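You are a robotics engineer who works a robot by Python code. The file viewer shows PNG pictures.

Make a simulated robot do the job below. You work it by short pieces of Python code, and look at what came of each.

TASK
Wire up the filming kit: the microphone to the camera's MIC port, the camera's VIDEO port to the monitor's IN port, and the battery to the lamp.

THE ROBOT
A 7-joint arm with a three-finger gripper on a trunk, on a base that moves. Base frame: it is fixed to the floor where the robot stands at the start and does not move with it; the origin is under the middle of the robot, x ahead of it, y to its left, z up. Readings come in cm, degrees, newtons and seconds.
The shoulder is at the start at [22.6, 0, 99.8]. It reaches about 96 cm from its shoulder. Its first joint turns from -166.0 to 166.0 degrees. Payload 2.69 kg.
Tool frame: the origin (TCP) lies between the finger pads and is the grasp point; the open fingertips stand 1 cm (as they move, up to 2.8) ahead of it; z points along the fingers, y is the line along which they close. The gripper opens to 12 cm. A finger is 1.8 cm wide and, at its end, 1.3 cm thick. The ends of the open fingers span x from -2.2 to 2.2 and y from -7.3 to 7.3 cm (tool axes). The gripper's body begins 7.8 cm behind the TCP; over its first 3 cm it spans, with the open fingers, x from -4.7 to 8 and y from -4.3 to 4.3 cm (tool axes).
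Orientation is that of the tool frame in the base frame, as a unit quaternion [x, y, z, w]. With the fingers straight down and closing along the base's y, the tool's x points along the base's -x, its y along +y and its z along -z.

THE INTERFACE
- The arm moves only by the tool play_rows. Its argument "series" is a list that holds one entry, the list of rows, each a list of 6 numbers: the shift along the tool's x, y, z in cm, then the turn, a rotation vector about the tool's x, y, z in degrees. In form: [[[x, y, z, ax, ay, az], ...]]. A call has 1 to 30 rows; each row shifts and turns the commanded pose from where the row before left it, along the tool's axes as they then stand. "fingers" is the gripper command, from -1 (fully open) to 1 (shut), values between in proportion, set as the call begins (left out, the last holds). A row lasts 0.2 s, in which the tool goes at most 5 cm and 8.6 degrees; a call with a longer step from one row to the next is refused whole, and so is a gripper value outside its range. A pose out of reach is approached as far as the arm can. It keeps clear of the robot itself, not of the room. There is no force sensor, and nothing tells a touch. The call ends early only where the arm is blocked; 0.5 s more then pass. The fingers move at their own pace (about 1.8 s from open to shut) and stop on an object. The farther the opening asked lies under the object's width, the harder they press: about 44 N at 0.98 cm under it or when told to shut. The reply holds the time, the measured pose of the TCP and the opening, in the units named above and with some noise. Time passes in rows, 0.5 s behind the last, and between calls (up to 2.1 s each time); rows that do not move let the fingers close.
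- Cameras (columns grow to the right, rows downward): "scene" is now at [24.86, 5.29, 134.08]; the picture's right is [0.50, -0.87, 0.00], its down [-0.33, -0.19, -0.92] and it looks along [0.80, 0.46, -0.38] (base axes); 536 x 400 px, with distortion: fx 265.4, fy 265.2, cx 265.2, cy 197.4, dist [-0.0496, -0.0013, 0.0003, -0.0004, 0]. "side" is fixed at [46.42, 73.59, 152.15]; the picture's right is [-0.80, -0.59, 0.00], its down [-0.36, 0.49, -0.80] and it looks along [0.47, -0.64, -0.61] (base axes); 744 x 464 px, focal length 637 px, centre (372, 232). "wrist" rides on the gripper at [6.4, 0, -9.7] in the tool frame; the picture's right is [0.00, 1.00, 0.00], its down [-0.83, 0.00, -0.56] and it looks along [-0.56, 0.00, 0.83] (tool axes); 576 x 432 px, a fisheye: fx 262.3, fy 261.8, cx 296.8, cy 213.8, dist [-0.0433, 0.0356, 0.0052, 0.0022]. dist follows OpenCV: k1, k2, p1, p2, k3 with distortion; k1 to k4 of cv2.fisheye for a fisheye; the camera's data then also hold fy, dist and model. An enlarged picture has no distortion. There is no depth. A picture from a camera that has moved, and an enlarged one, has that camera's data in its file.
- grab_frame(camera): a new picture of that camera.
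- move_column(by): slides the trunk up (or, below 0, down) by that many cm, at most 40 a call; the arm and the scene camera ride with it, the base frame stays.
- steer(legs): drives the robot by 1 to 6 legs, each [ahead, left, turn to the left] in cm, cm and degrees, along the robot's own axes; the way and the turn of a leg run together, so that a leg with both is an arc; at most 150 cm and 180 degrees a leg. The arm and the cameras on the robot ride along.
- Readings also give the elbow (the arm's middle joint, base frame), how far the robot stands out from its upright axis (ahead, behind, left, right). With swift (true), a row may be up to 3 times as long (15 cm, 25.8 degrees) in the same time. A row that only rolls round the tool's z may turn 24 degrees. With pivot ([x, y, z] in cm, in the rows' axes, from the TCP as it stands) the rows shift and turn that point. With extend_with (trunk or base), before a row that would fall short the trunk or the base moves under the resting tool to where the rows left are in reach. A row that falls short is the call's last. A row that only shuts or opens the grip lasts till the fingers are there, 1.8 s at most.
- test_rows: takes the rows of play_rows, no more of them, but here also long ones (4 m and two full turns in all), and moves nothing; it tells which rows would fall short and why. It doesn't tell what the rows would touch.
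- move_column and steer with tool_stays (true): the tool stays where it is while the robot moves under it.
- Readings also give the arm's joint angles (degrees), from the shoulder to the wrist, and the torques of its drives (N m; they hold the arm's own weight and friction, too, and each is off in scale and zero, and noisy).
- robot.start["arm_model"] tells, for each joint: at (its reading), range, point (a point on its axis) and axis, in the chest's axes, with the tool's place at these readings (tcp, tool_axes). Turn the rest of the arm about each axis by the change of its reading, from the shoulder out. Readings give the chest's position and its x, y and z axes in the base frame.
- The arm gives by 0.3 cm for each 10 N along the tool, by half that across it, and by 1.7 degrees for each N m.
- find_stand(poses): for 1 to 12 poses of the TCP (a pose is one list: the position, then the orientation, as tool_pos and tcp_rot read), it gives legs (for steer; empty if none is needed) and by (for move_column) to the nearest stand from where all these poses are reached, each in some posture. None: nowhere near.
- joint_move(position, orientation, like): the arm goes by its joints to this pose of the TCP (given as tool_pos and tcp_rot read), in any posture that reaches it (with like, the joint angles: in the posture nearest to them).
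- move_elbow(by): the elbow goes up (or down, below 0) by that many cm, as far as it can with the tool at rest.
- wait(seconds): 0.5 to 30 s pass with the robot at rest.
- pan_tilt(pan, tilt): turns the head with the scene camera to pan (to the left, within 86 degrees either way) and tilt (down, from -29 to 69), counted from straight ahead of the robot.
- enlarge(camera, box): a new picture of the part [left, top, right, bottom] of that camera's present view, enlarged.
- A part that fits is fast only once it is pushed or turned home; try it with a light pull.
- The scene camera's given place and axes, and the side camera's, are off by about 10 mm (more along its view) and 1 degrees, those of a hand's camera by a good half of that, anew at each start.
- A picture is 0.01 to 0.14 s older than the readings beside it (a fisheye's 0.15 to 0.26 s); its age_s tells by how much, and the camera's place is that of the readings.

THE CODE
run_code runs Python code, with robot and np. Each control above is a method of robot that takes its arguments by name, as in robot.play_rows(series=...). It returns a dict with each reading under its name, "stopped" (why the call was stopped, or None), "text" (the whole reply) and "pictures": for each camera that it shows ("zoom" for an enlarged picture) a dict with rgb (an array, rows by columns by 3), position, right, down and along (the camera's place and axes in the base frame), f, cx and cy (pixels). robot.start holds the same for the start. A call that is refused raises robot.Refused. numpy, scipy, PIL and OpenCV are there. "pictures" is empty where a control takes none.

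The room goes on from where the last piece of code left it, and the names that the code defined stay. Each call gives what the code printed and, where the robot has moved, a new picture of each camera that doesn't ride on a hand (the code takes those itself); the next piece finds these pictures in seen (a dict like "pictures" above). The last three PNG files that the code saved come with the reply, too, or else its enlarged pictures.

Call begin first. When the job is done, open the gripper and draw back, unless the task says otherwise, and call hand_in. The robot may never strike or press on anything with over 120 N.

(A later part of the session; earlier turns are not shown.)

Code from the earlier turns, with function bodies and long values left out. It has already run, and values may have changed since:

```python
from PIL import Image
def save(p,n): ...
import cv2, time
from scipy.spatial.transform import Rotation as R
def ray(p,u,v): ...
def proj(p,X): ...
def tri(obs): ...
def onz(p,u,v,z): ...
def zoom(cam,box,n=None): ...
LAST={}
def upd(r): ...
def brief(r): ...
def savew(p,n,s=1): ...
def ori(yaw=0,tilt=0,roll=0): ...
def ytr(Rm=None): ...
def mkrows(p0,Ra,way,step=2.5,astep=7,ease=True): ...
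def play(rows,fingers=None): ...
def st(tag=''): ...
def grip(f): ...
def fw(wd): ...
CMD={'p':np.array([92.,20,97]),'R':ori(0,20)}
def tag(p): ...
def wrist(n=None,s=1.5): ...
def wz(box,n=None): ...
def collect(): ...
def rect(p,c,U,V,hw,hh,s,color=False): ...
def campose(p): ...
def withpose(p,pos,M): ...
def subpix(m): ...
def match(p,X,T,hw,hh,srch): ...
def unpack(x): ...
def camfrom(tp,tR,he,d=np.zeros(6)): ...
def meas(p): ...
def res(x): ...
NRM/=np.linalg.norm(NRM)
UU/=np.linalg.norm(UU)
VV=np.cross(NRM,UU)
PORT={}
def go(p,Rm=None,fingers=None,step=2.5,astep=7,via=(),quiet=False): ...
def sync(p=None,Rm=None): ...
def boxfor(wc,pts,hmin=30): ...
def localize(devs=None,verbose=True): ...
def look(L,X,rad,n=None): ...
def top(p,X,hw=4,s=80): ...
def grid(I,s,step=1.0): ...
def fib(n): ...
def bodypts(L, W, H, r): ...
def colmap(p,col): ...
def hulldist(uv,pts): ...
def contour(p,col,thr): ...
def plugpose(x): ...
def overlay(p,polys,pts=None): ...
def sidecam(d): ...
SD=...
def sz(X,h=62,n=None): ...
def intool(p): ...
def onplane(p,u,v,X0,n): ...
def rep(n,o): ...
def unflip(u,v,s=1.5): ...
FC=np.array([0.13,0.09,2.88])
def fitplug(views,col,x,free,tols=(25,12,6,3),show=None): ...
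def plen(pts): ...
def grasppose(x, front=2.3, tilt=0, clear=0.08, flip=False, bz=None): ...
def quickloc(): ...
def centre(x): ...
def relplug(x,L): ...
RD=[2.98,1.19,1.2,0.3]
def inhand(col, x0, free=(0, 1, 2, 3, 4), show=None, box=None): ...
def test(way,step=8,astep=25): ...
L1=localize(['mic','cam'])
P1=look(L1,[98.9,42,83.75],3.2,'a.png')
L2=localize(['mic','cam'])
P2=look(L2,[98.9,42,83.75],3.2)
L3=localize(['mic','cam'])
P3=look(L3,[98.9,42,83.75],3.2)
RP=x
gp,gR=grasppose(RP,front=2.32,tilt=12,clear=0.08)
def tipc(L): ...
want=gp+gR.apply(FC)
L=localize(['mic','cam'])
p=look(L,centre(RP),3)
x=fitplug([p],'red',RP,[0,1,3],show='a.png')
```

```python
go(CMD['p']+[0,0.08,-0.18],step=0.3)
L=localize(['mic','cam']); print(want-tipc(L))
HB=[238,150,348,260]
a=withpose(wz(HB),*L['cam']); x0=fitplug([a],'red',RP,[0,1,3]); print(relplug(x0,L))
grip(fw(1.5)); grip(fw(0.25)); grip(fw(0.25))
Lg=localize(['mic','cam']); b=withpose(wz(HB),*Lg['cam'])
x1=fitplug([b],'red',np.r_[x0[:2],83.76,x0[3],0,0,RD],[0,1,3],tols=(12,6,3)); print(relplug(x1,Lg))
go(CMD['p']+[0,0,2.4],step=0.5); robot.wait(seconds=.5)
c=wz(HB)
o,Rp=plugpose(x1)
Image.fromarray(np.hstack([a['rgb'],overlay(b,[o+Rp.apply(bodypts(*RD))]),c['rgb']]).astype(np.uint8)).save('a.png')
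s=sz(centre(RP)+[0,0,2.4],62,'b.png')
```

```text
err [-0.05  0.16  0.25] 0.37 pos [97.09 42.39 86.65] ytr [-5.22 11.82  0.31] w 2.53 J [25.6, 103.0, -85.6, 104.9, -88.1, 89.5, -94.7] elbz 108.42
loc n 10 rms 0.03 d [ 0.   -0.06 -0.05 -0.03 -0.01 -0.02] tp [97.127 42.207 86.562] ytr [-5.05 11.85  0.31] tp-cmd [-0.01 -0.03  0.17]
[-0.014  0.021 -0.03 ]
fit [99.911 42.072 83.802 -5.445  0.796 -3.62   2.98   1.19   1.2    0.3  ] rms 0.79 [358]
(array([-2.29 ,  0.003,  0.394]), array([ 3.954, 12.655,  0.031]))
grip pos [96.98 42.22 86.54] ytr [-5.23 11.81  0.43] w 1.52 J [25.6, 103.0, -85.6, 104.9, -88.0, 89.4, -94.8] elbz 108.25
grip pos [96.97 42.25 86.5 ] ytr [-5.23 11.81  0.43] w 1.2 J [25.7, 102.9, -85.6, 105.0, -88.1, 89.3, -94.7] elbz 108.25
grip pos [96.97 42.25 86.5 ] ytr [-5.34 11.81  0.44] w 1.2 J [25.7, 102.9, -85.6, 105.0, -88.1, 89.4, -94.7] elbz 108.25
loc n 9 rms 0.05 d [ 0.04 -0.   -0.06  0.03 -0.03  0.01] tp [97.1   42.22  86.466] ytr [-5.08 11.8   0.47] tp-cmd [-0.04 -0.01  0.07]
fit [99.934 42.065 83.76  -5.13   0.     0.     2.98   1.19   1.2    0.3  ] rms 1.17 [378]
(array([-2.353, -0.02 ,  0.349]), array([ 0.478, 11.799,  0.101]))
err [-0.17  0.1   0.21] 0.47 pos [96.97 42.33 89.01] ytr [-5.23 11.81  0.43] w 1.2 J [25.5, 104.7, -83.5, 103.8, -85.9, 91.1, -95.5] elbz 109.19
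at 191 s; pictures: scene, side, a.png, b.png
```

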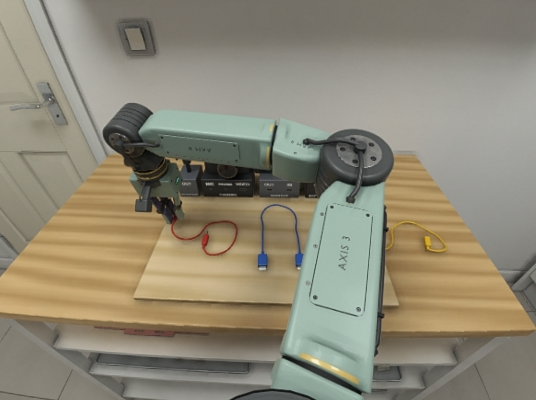

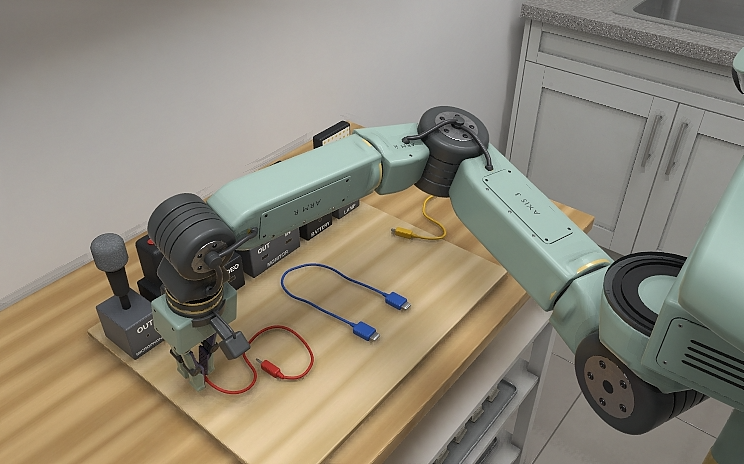

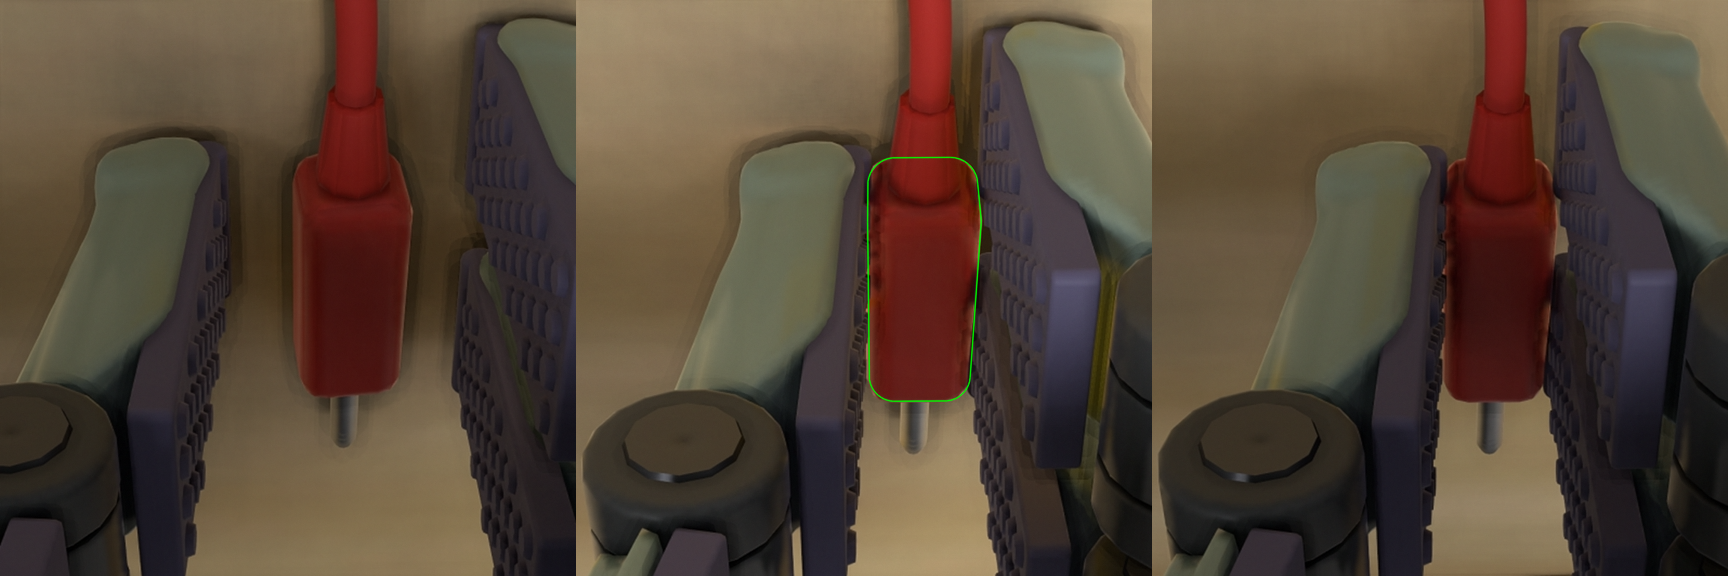

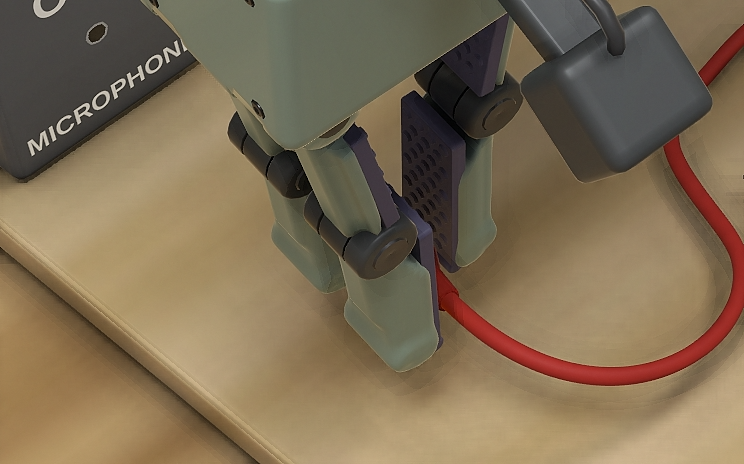

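```python
def tohand(x,L):
    o,Rp=plugpose(x); return L['tR'].inv().apply(o-L['tp']), L['tR'].inv()*Rp
def fromhand(h,L,dims):
    return np.r_[L['tp']+L['tR'].apply(h[0]),(L['tR']*h[1]).as_euler('ZYX',degrees=True),dims]
HAND=tohand(x1,Lg)
def pinpts(Lp=1.4,r=0.175,ch=0.2,r2=0.075):
    a=np.linspace(0,2*np.pi,40,endpoint=False); c=np.c_[np.zeros(40),np.cos(a),np.sin(a)]
    return np.vstack([c*r,c*r+[Lp-ch,0,0],c*r2+[Lp,0,0]])
RPIN=pinpts()
go([98,39,89.5],ori(40,12),step=0.8,astep=5)
L=localize(['mic','cam','mon']); xp=fromhand(HAND,L,RD); o,Rp=plugpose(xp); print(xp)
s=sz(o,62); wv=withpose(wz(HB),*L['cam'])
def crop(p,X,h=70,k=4):
    u,v=proj(p,X)[0]; u0,v0=int(u-h),int(v-h); im=np.asarray(p['rgb']).astype(np.uint8)
    im=cv2.copyMakeBorder(im,200,200,200,200,cv2.BORDER_CONSTANT)[v0+200:v0+200+2*h,u0+200:u0+200+2*h]
    q=dict(p); q['rgb']=cv2.resize(im,None,fx=k,fy=k,interpolation=cv2.INTER_CUBIC); q['f']=p['f']*k
    q['cx']=(p['cx']-u0+.5)*k-.5; q['cy']=(p['cy']-v0+.5)*k-.5; return q
polys=[o+Rp.apply(bodypts(*RD)),o+Rp.apply(RPIN)]
s2=crop(s,o); w2=crop(wv,o+Rp.apply([0.7,0,0]))
Image.fromarray(np.vstack([np.hstack([overlay(s2,polys),overlay(w2,polys)]),np.hstack([s2['rgb'],w2['rgb']])])).save('a.png')
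```

```text
err [0.01 0.01 0.03] 0.41 pos [98.01 39.01 89.53] ytr [40.07 12.    0.39] w 1.24 J [33.8, 99.1, -77.8, 105.2, -84.0, 88.9, -147.0] elbz 106.16
loc n 8 rms 0.02 d [-0.05  0.09  0.04  0.04 -0.05 -0.  ] tp [98.039 39.082 89.546] ytr [40.05 11.92  0.46] tp-cmd [0.04 0.08 0.05]
[100.153  40.984  86.847  39.996  -0.12   -0.012   2.98    1.19    1.2     0.3  ]
at 194 s; pictures: scene, side, a.png
```

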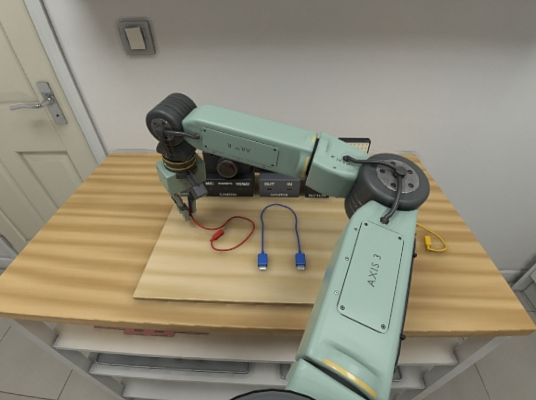

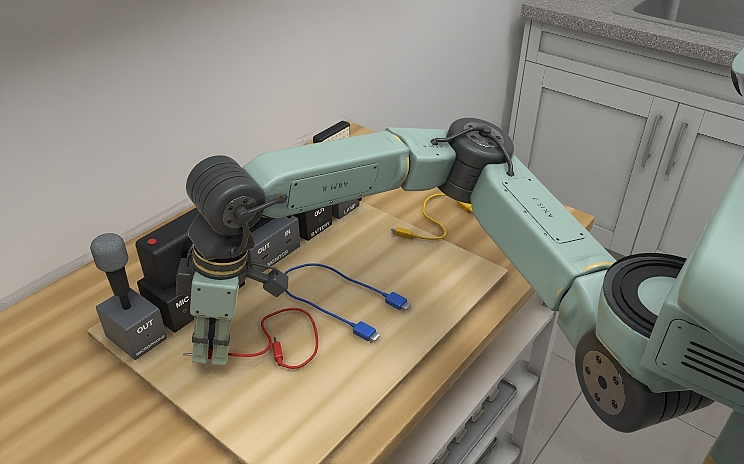

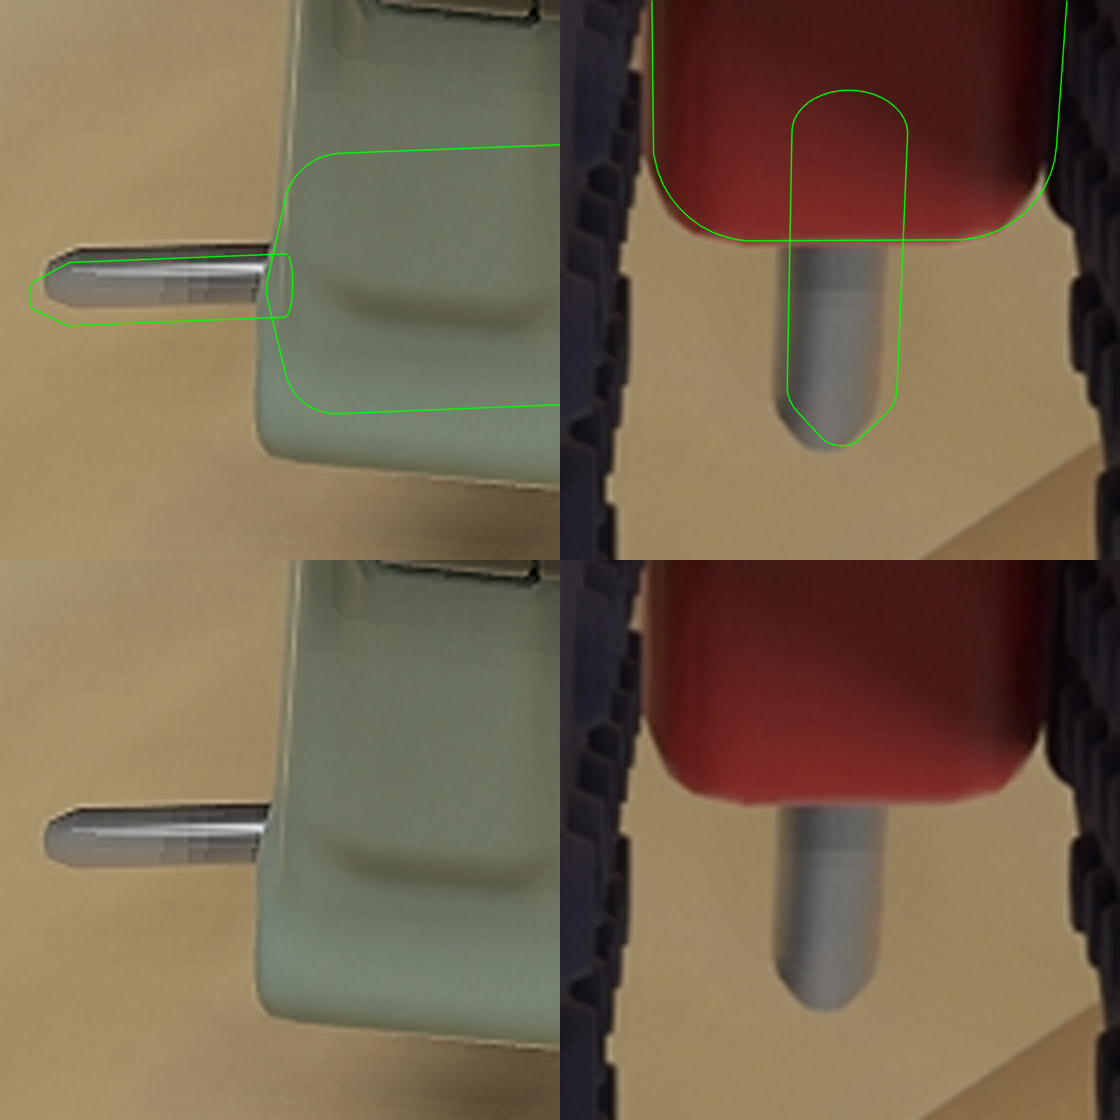

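```python
tipX,e=tri([(s2,49,278),(w2,264,433)]); print(tipX,e,'in plug frame',Rp.inv().apply(tipX-o))
bX,e=tri([(s2,230,273),(w2,273,290)]); print(bX,e,Rp.inv().apply(bX-o))
sd2=withpose(seen['side'],*sidecam(SD)); c1=onz(sd2,277,351,83.8); print(c1)
q1=look(L,c1,3.2); q2=sz(c1,62)
xa=fitplug([q1],'red',np.r_[c1[:2]+[1.2,-.6],83.75,-25,0,0,RD],[0,1,3],tols=(60,25,12,6,3))
xb=fitplug([q2],'red',xa,[0,1,3],tols=(8,4,2))
xc=fitplug([q1,q2],'red',xa,range(6),tols=(6,3,2),show='a.png')
```

```text
[101.189  41.785  86.938] [0.009, 0.009] in plug frame [ 1.309 -0.052  0.088]
[100.402  41.193  87.082] [0.099, 0.099] [ 0.326 -0.     0.234]
[93.686 31.798 83.8  ]
fit [ 94.768  30.889  83.75  -38.232   0.      0.      2.98    1.19    1.2     0.3  ] rms 0.51 [361]
fit [ 94.764  30.865  83.75  -38.619   0.      0.      2.98    1.19    1.2     0.3  ] rms 0.48 [183]
fit [ 94.778  30.875  83.719 -38.272  -1.013  -0.847   2.98    1.19    1.2     0.3  ] rms 0.58 [356, 180]
at 194 s; pictures: a.png
```

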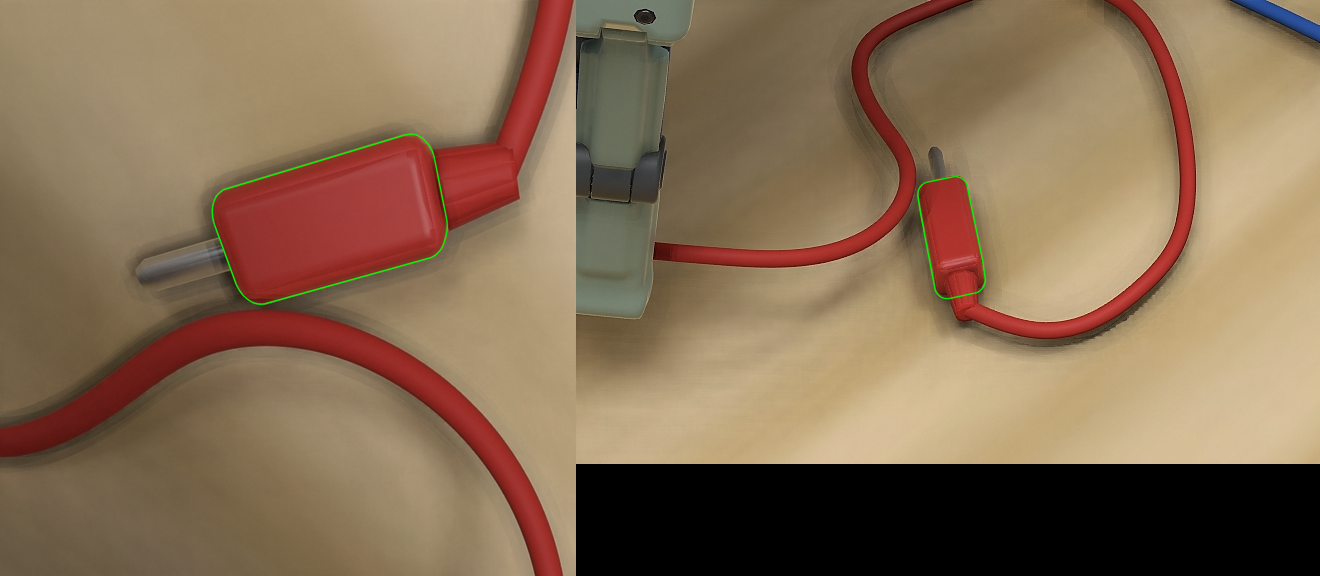

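```python
Rn=Rp*R.from_euler('ZY',[-0.4,-0.7],degrees=True); 
PL=1.37
on=tipX+Rp.apply([0.03,0,-0.02])-Rn.apply([PL,0,0])
HAND=(L['tR'].inv().apply(on-L['tp']),L['tR'].inv()*Rn)
RPORT=R.from_matrix(np.stack([NRM,-UU,-VV],1))
def tipof(L): return L['tp']+L['tR'].apply(HAND[0]+HAND[1].apply([PL,0,0]))
def err(L,port):
    e=RPORT.inv().apply(tipof(L)-PORT[port]); a=(RPORT.inv()*L['tR']*HAND[1]).as_euler('ZYX',degrees=True); return e,a
def target(port,gap):
    Rt=RPORT*HAND[1].inv(); return PORT[port]-NRM*gap-Rt.apply(HAND[0]+HAND[1].apply([PL,0,0])),Rt
def showins(L,port,dims,pin,n='a.png',rad=2.2,side=True):
    xp=fromhand(HAND,L,dims); o,Rp=plugpose(xp)
    p=look(L,(tipof(L)+PORT[port])/2,rad)
    I=overlay(p,[o+Rp.apply(bodypts(*dims)),o+Rp.apply(pin)],proj(p,[PORT[port]]))
    ims=[I[::-1,::-1],np.asarray(p['rgb']).astype(np.uint8)[::-1,::-1]]
    if side:
        s=sz(PORT[port]+[-2,0,3],62); ims.append(np.pad(np.asarray(s['rgb']).astype(np.uint8),((0,ims[0].shape[0]-464),(0,0),(0,0))))
    Image.fromarray(np.hstack(ims)).save(n); return p
tp,tR=target('mic',1.5); print(tp,ytr(tR))
go(target('mic',4)[0],tR,step=0.8,astep=5); go(tp,tR,step=0.5)
L=localize(['mic','cam']); print(err(L,'mic')); showins(L,'mic',RD,RPIN); wrist('b.png')
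```

```text
[102.959  42.156  88.853] [-1.859 11.099  0.48 ]
err [-0.15  0.03  0.11] 0.34 pos [100.31  42.29  88.96] ytr [-2.14 11.24  0.67] w 1.19 J [24.3, 103.6, -84.0, 97.3, -86.3, 90.7, -103.9] elbz 108.43
err [-0.11 -0.08  0.08] 0.42 pos [102.85  42.08  88.93] ytr [-2.04 11.12  0.89] w 1.19 J [22.7, 103.3, -84.7, 91.9, -86.8, 90.5, -108.0] elbz 108.3
loc n 10 rms 0.07 d [ 0.13  0.03  0.02 -0.04 -0.01  0.04] tp [102.937  42.14   88.917] ytr [-1.85 11.25  0.83] tp-cmd [-0.02 -0.02  0.06]
(array([-1.515,  0.005,  0.075]), array([ 0.074, -0.153,  0.344]))
at 198 s; pictures: scene, side, a.png, b.png
```

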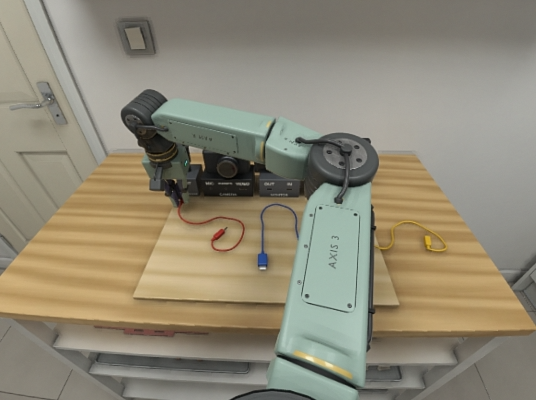

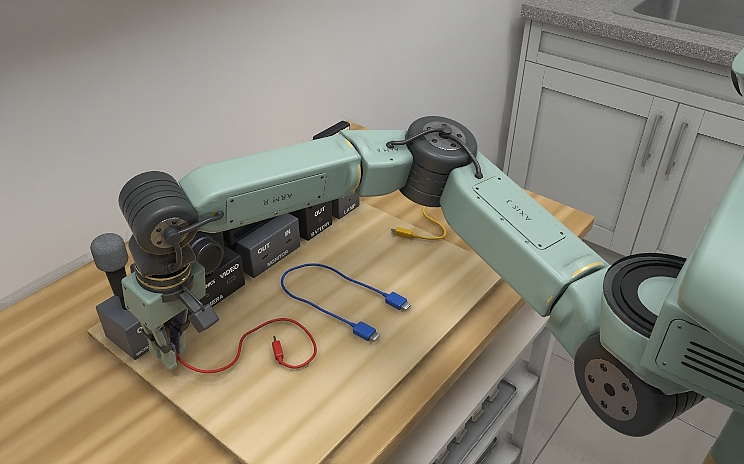

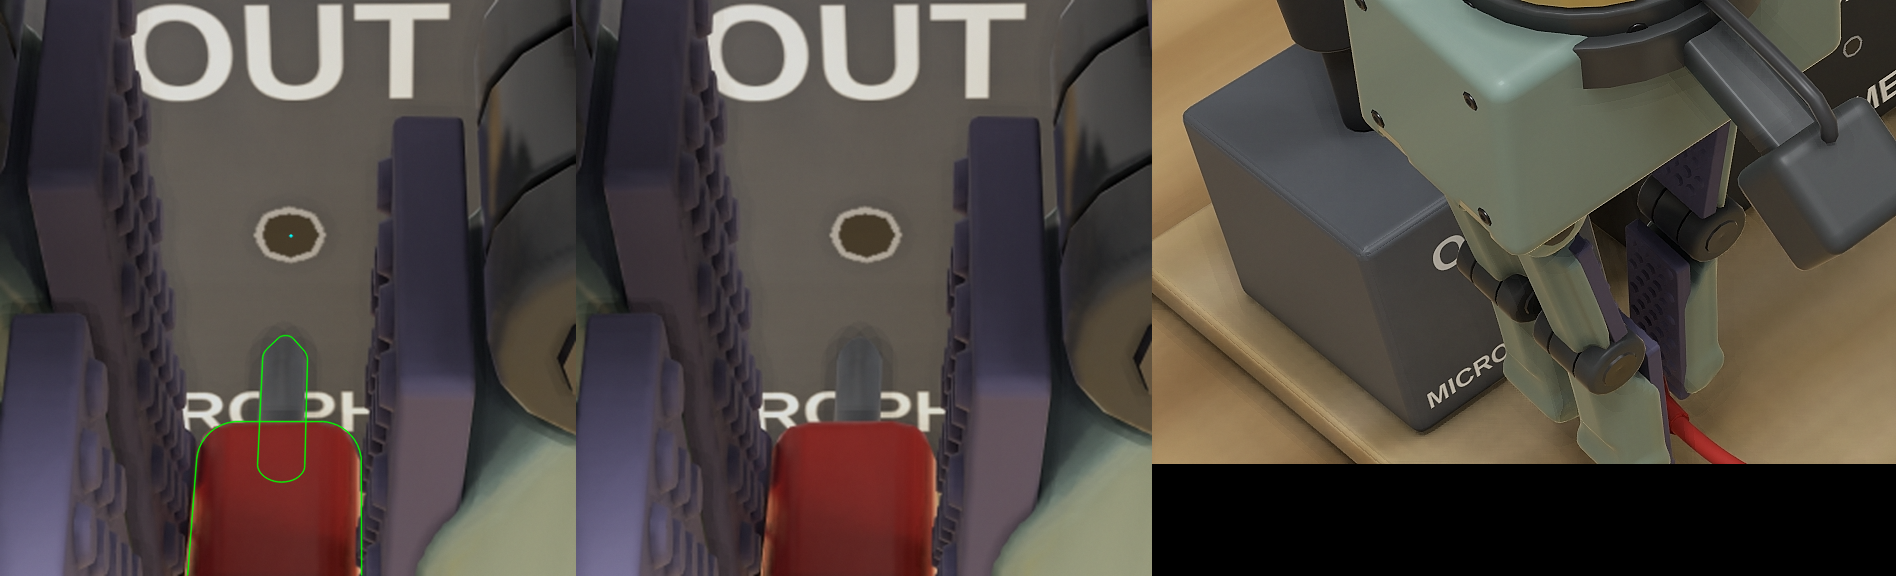

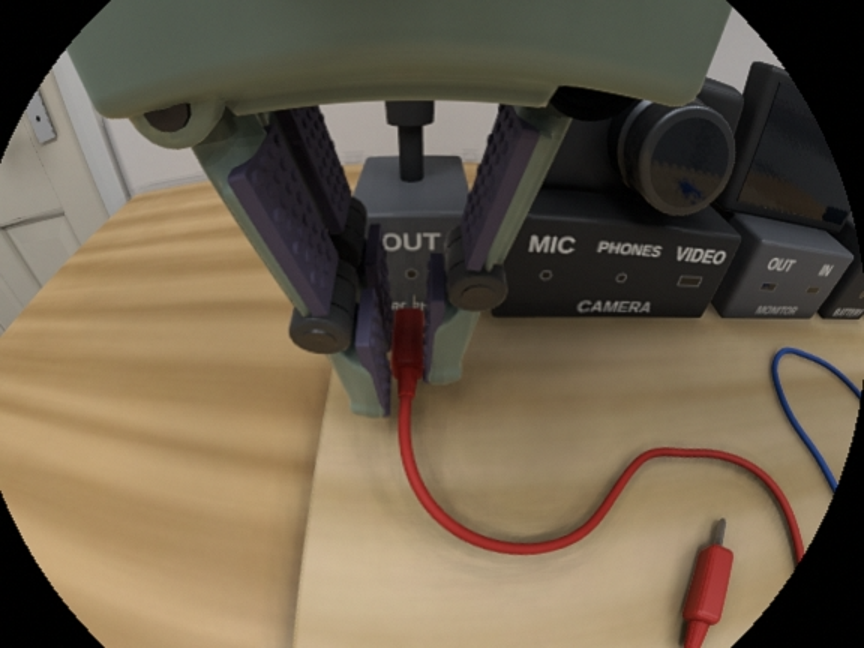

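```python
DV={'mic':['mic','cam'],'cmic':['mic','cam','mon'],'vid':['mic','cam','mon'],'min':['cam','mon','bat','lamp'],'bat':['mon','bat','lamp'],'lamp':['mon','bat','lamp']}
def nudge(d,step=0.3): go(CMD['p']+RPORT.apply(d),step=step,quiet=True)
def servo(port,gap,tol=0.025,n=5,L=None):
    L=L or localize(DV[port],False); e,a=err(L,port)
    for i in range(n):
        d=np.array([-gap,0,0])-e
        if i>0 and abs(d[0])<0.08 and np.abs(d[1:]).max()<tol: break
        nudge(d*(1 if i==0 else 0.8)); L=localize(DV[port],False); e,a=err(L,port); print('  e',e.round(3),'a',a.round(2),'n',L['n'])
    return L
L=servo('mic',0.2,L=L); showins(L,'mic',RD,RPIN)
```

```text
e [-0.114  0.034 -0.056] a [ 0.1  -0.12  0.35] n 8
  e [-0.21   0.024 -0.059] a [ 0.07 -0.14  0.33] n 8
  e [-0.224  0.024 -0.015] a [ 0.11 -0.14  0.34] n 8
at 201 s; pictures: scene, side, a.png
```

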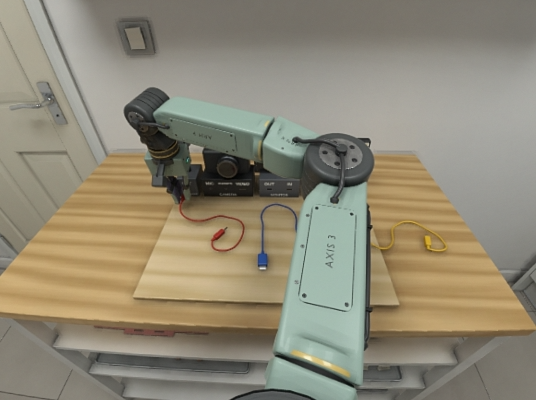

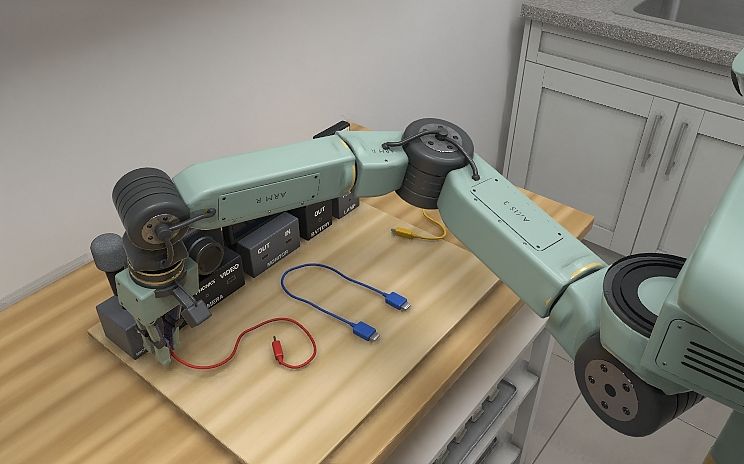

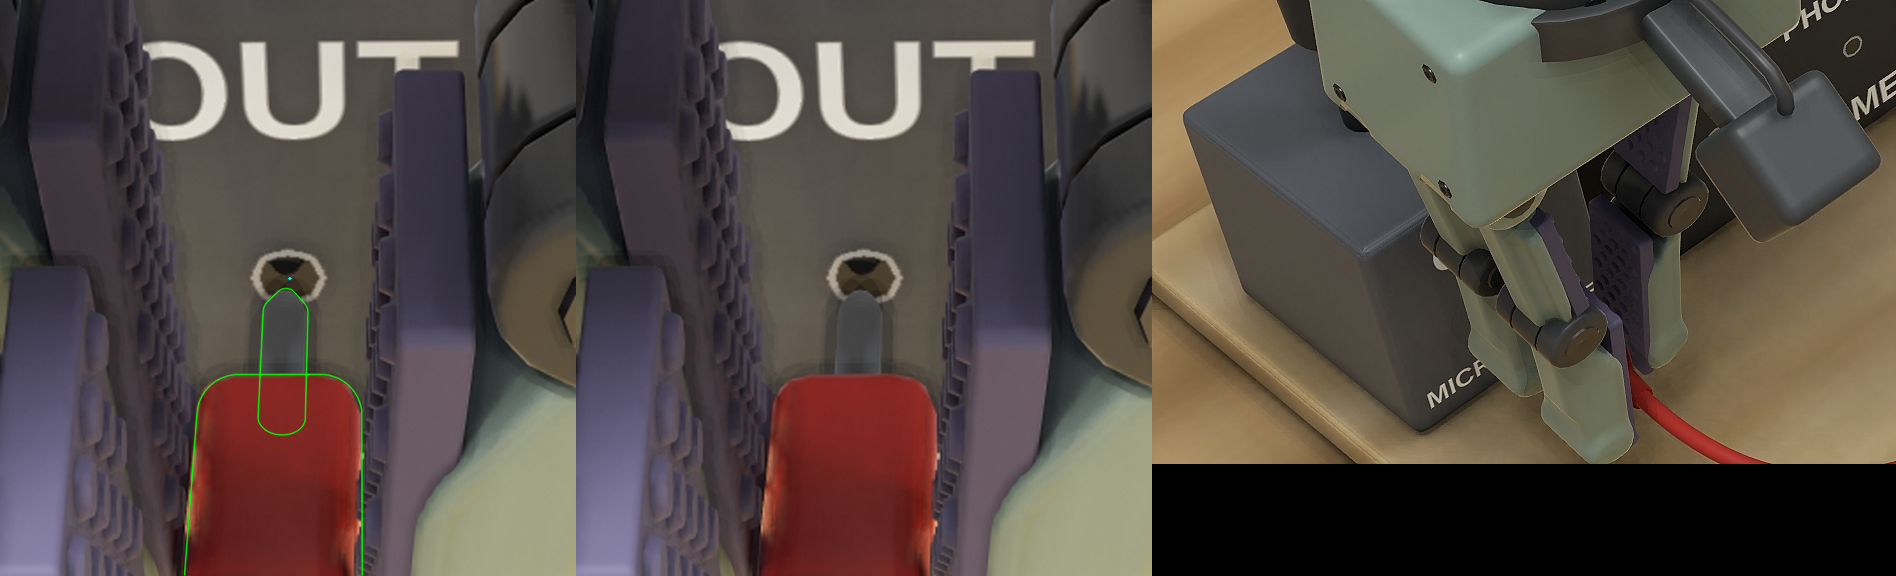

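```python
nudge([0.05,-0.035,0.01],0.1); nudge([0.5,0,0],0.15)
L=localize(DV['mic']); print(err(L,'mic'),LAST['r']['joint torques'],LAST['r']['width']); showins(L,'mic',RD,RPIN)
```

```text
loc n 8 rms 0.03 d [ 0.06  0.05 -0.02  0.   -0.03  0.03] tp [104.773  42.05   88.868] ytr [-1.79 10.93  0.85] tp-cmd [ 0.01  0.05 -0.01]
(array([ 0.308, -0.006,  0.003]), array([0.14 , 0.173, 0.36 ])) [-0.31, 18.57, 8.45, -2.71, -0.66, -0.09, 0.15] 1.19
at 204 s; pictures: scene, side, a.png
```

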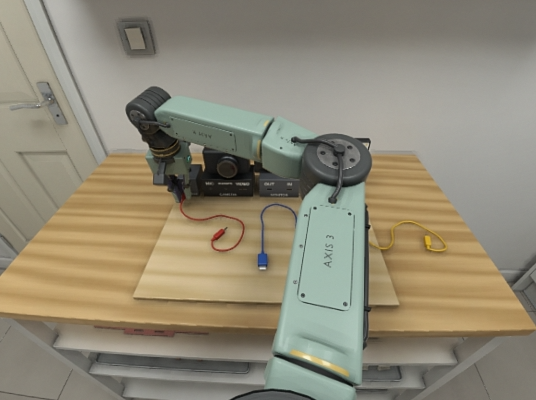

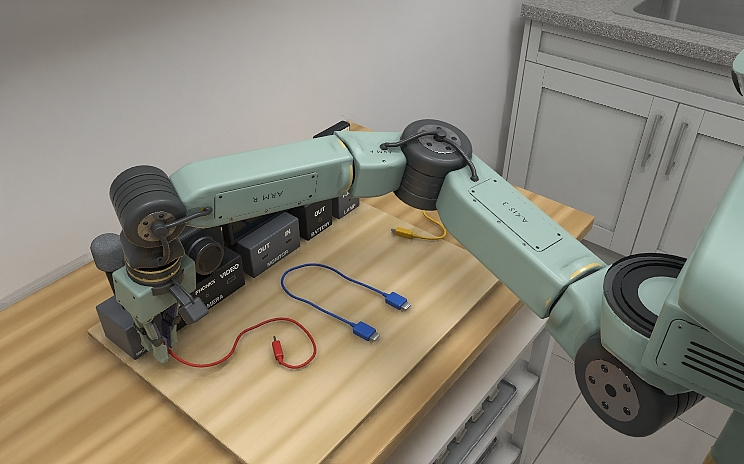

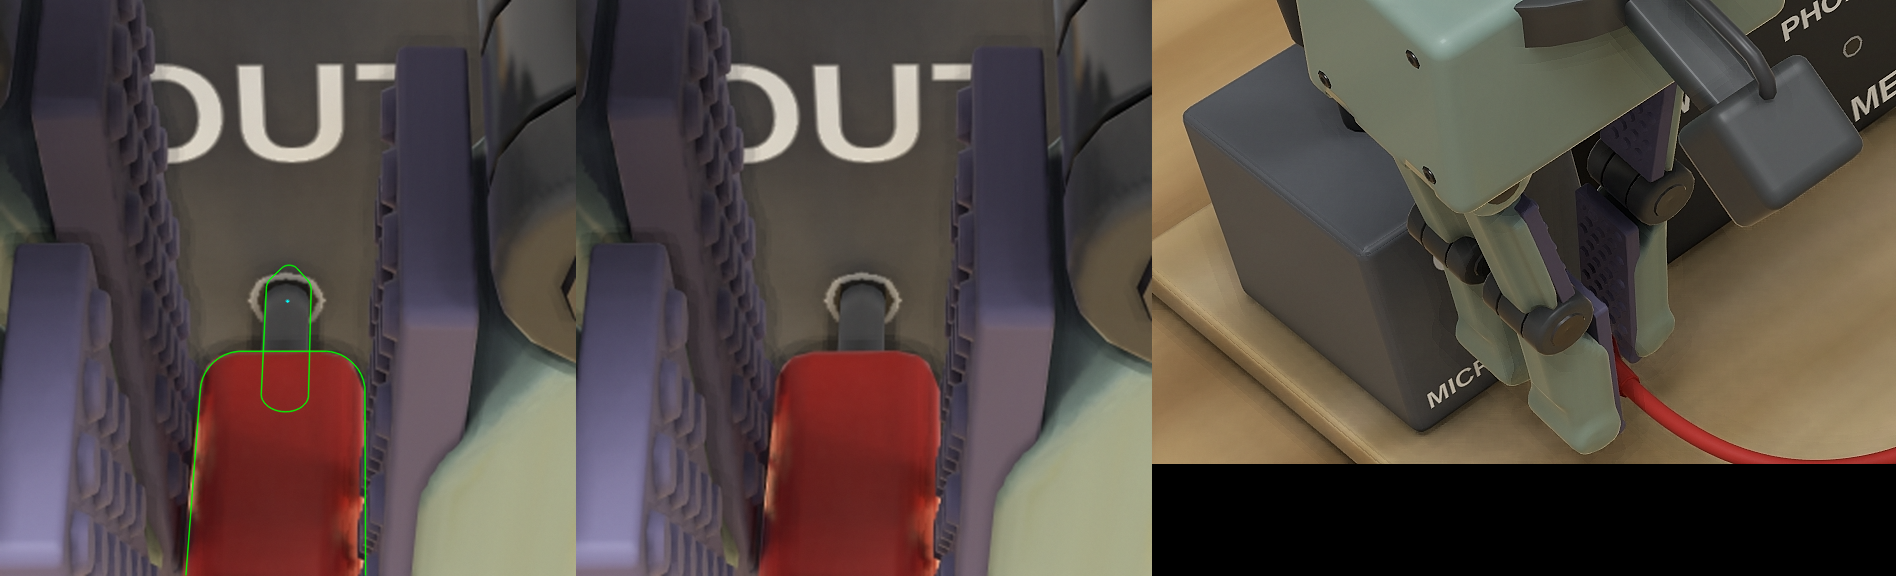

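```python
def cmddepth(port): return RPORT.inv().apply(CMD['p']+CMD['R'].apply(HAND[0]+HAND[1].apply([PL,0,0]))-PORT[port])
def stepin(port,d,lat=(0,0)):
    nudge([d,lat[0],lat[1]],0.12); L=localize(DV[port],False); e,a=err(L,port)
    print('cmd',cmddepth(port).round(2),'e',e.round(3),'a',a.round(2),'n',L['n'],'tq',LAST['r']['joint torques'],'w',LAST['r']['width']); return L
print(cmddepth('mic'))
for d in (0.3,0.3,0.25,0.2): L=stepin('mic',d)
showins(L,'mic',RD,RPIN)
```

```text
[ 0.304 -0.086  0.026]
cmd [ 0.6  -0.09  0.03] e [ 0.48  -0.006  0.005] a [0.09 0.58 0.27] n 8 tq [0.24, 19.82, 9.14, -3.55, -1.38, -0.55, 0.13] w 1.19
cmd [ 0.9  -0.09  0.03] e [ 0.764 -0.003  0.004] a [0.11 0.43 0.26] n 8 tq [0.17, 19.18, 8.82, -3.39, -1.33, -0.62, 0.13] w 1.19
cmd [ 1.15 -0.09  0.03] e [ 0.868 -0.002  0.007] a [0.31 0.62 0.31] n 8 tq [1.63, 19.71, 8.47, -4.49, -2.16, -0.69, 0.04] w 1.19
   !! large error
cmd [ 1.35 -0.09  0.03] e [ 1.001 -0.003  0.005] a [0.3  0.89 0.29] n 8 tq [2.38, 20.53, 8.59, -5.17, -3.24, -1.14, 0.11] w 1.19
at 209 s; pictures: scene, side, a.png
```

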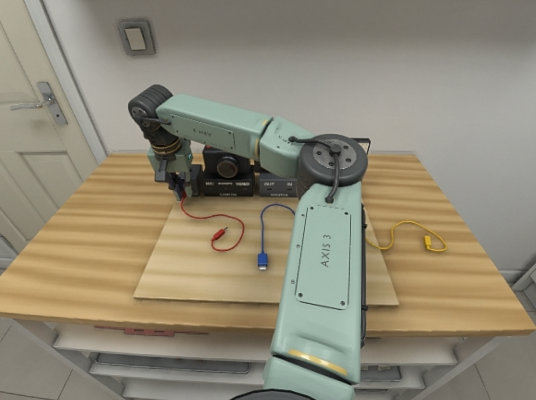

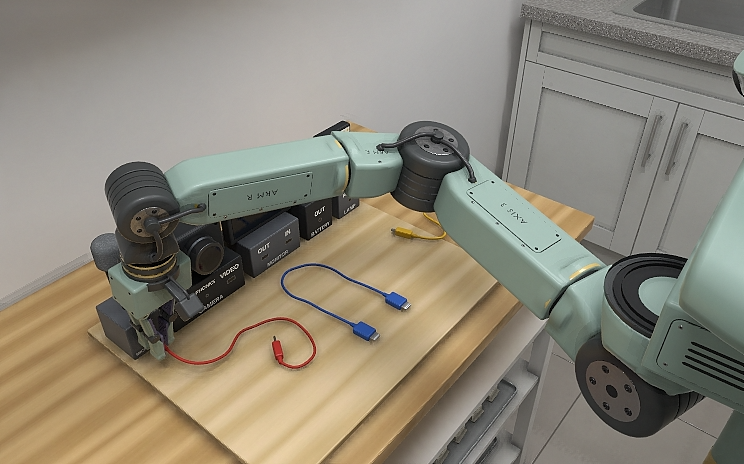

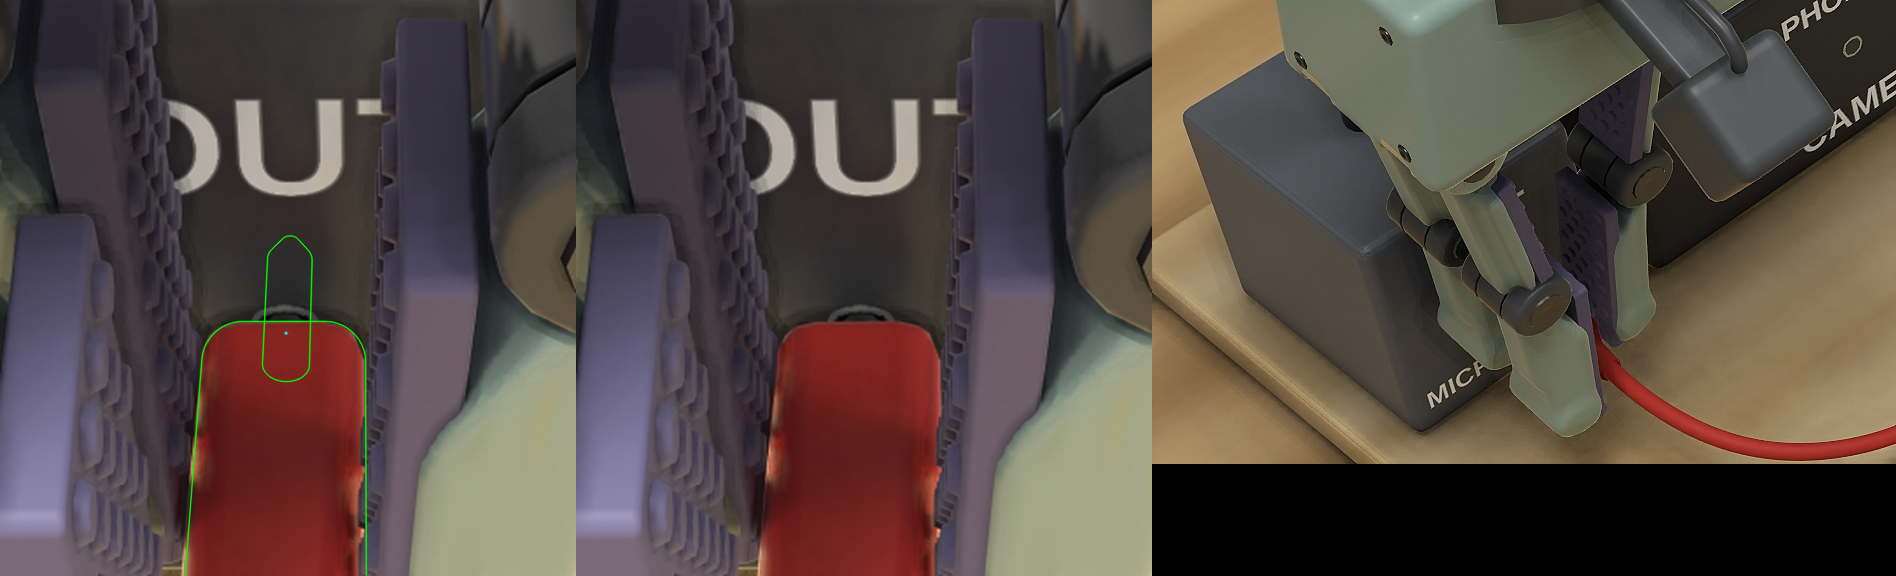

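```python
def go(p,Rm=None,fingers=None,step=2.5,astep=7,via=(),quiet=False):
    Rm=CMD['R'] if Rm is None else Rm
    rows=mkrows(CMD['p'],CMD['R'],list(via)+[(p,Rm)],step,astep)
    try: r=play(rows,fingers)
    except RuntimeError:
        CMD['p']=LAST['p'].copy(); CMD['R']=LAST['R']; raise
    CMD['p']=np.array(p,float); CMD['R']=Rm
    e=LAST['p']-CMD['p']; ea=np.degrees((LAST['R']*Rm.inv()).magnitude())
    if not quiet:
        st('err %s %.2f'%(e.round(2),ea))
        if np.linalg.norm(e)>0.6 or ea>1.0: print('   !! large error')
    return r
def turnabout(ypr,X=None):
    # turn the commanded pose about the pin base, in port axes
    X=CMD['p']+CMD['R'].apply(HAND[0]) if X is None else X
    Q=RPORT*R.from_euler('ZYX',ypr,degrees=True)*RPORT.inv()
    go(X+Q.apply(CMD['p']-X),Q*CMD['R'],quiet=True)
turnabout([0,-0.5,0])
for d in (0.12,0.12,0.12): L=stepin('mic',d)
showins(L,'mic',RD,RPIN)
```

```text
cmd [ 1.47 -0.09  0.04] e [1.17  0.003 0.016] a [0.29 0.23 0.19] n 8 tq [0.95, 19.93, 9.02, -4.23, -2.2, -1.27, 0.08] w 1.19
cmd [ 1.59 -0.09  0.04] e [ 1.263 -0.003  0.   ] a [0.26 0.23 0.17] n 8 tq [0.69, 19.84, 9.15, -4.69, -2.31, -1.24, 0.03] w 1.19
cmd [ 1.71 -0.09  0.04] e [1.339 0.004 0.003] a [0.27 0.24 0.2 ] n 8 tq [0.65, 19.94, 8.82, -4.65, -2.37, -1.21, 0.04] w 1.19
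at 213 s; pictures: scene, side, a.png
```

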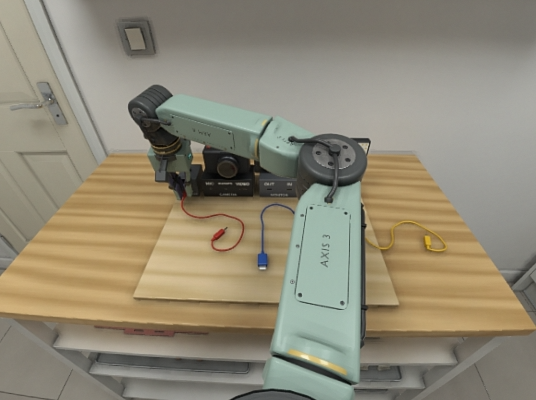

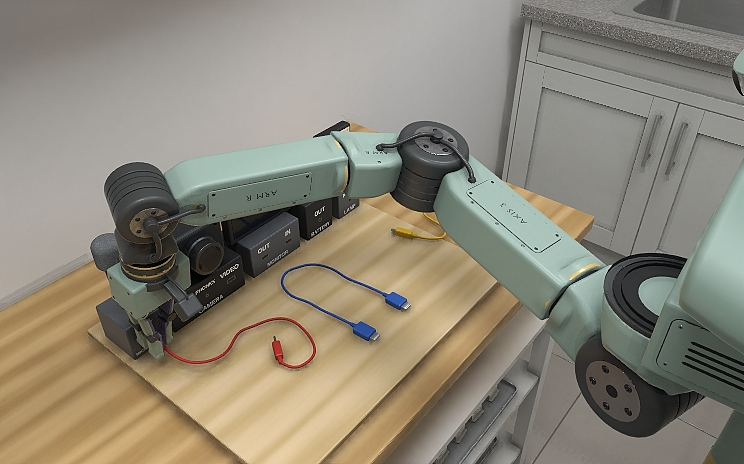

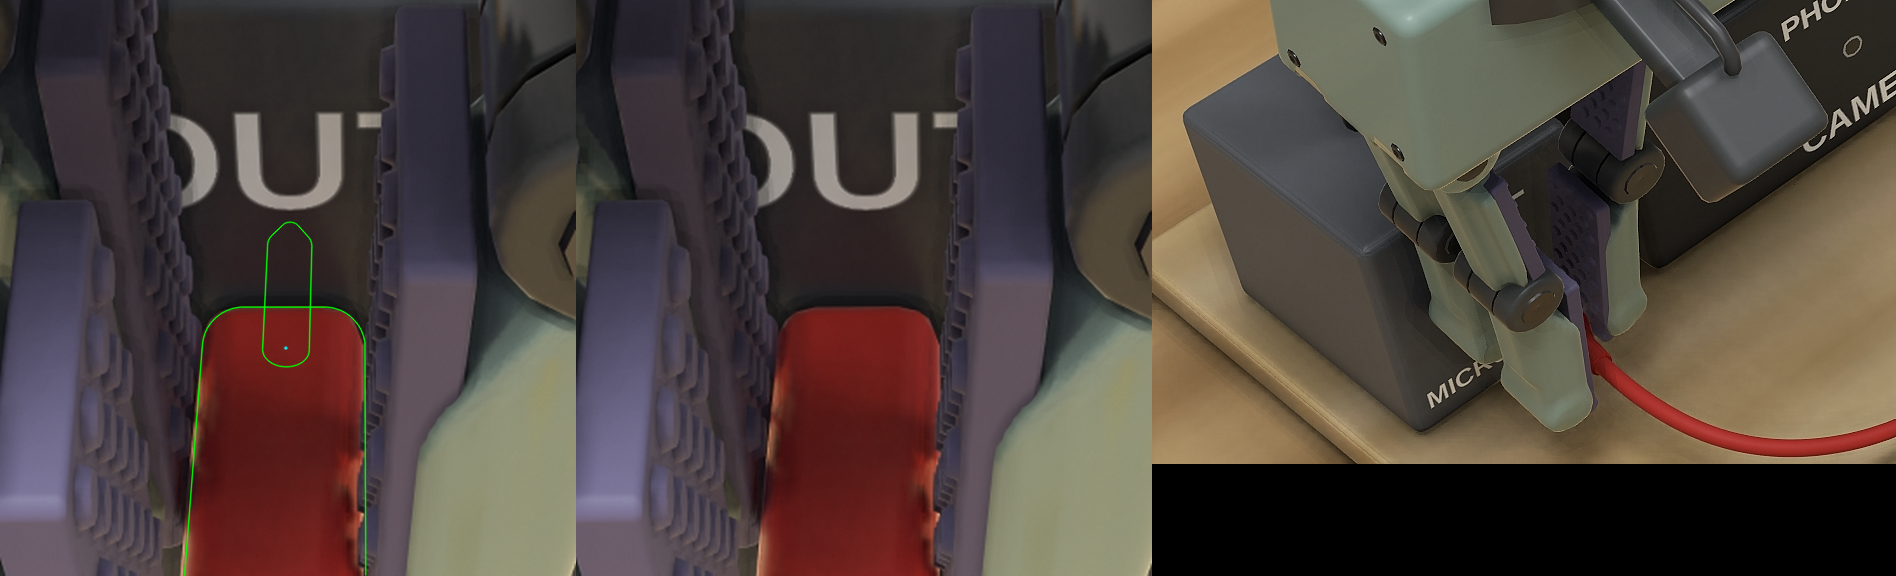

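```python
for d in (0.12,0.12,0.1): L=stepin('mic',d)
showins(L,'mic',RD,RPIN)
```

```text
cmd [ 1.83 -0.09  0.04] e [ 1.416 -0.002 -0.007] a [0.39 0.39 0.3 ] n 8 tq [2.3, 20.38, 8.54, -5.29, -2.99, -0.99, 0.08] w 1.19
cmd [ 1.95 -0.09  0.04] e [ 1.408 -0.001 -0.003] a [0.41 0.5  0.27] n 8 tq [2.69, 20.78, 8.61, -6.06, -3.59, -1.39, 0.07] w 1.19
cmd [ 2.05 -0.09  0.04] e [ 1.408  0.003 -0.001] a [0.43 0.62 0.22] n 8 tq [3.28, 20.83, 8.67, -6.94, -4.21, -1.73, 0.01] w 1.19
at 216 s; pictures: scene, side, a.png
```

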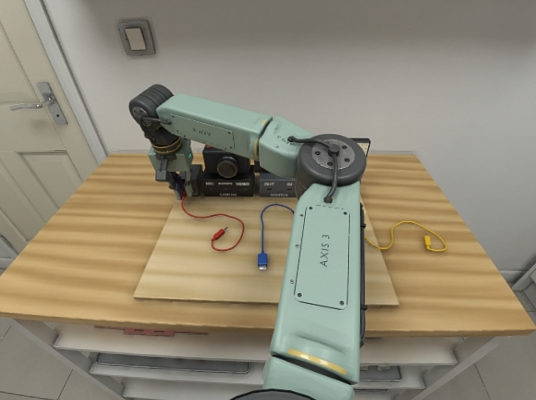

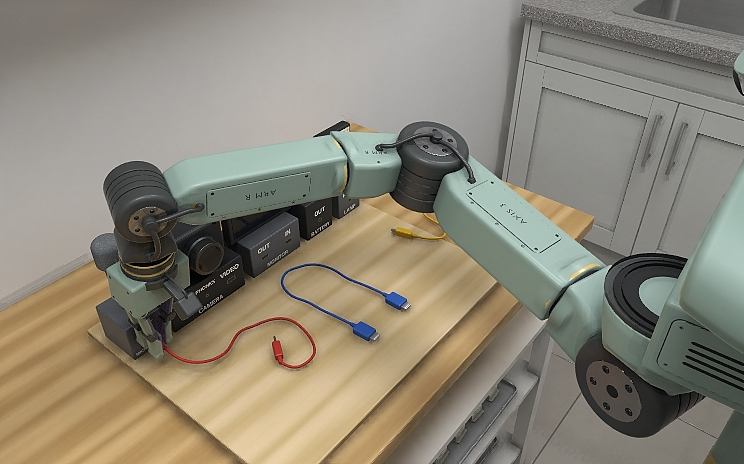

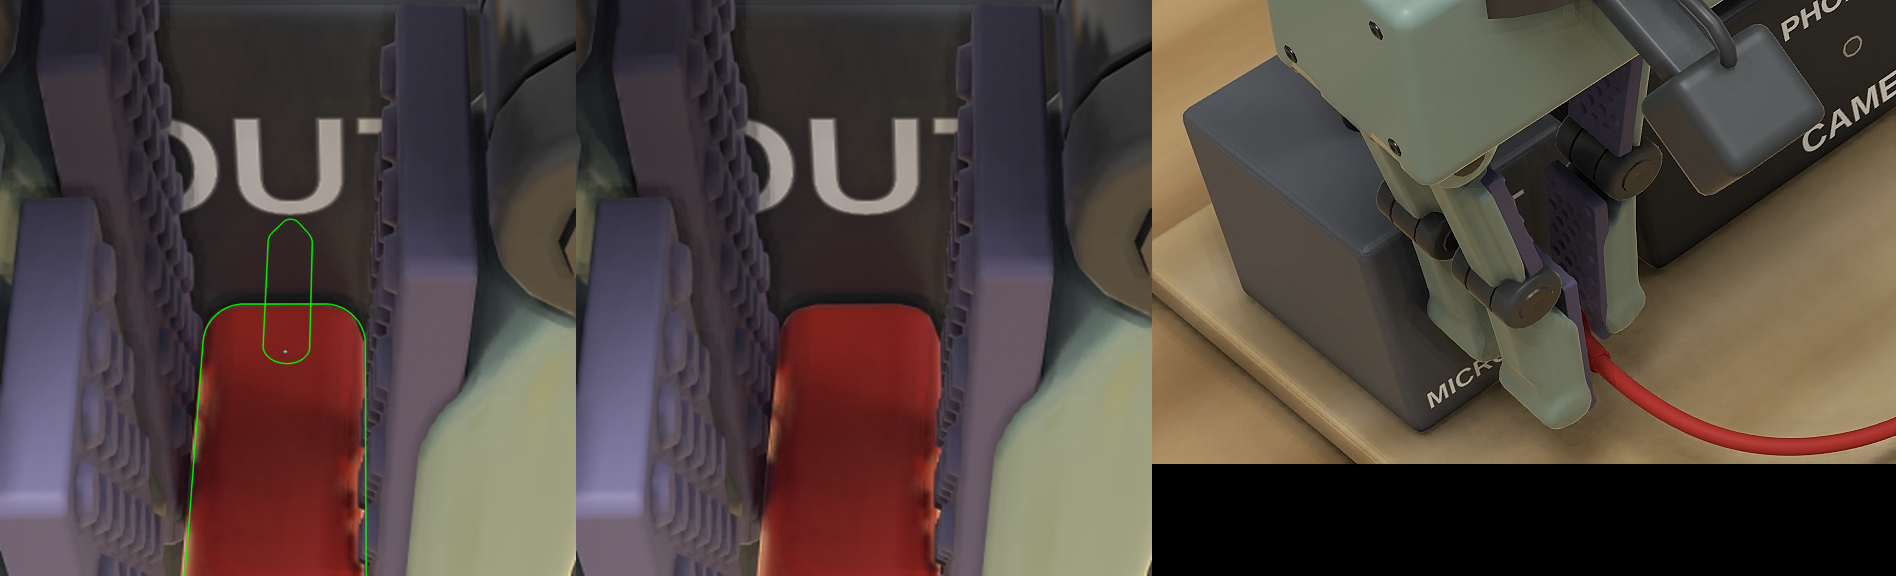

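```python
nudge([-0.3,0,0],0.12); turnabout([0,0.4,0])
L=stepin('mic',-0.3); L=stepin('mic',-0.17); L=stepin('mic',0.3); L=stepin('mic',-0.12)
```

```text
cmd [ 1.45 -0.09  0.03] e [1.405 0.    0.006] a [ 0.28 -0.11  0.27] n 8 tq [-0.03, 19.09, 8.82, -3.27, -1.0, -0.5, 0.07] w 1.19
cmd [ 1.28 -0.09  0.03] e [ 1.42  -0.004  0.001] a [ 0.28 -0.42  0.34] n 8 tq [-0.79, 18.69, 9.07, -2.13, 0.29, 0.31, 0.05] w 1.19
cmd [ 1.58 -0.09  0.03] e [ 1.413 -0.002  0.002] a [0.26 0.14 0.27] n 8 tq [0.1, 20.08, 9.36, -3.86, -1.59, -0.65, 0.03] w 1.19
cmd [ 1.46 -0.09  0.03] e [ 1.418 -0.001 -0.   ] a [ 0.26 -0.1   0.29] n 8 tq [0.13, 19.27, 8.34, -3.12, -0.98, -0.41, 0.07] w 1.19
at 222 s; pictures: scene, side, 489_zoom.png, 493_zoom.png, 494_zoom.png
```

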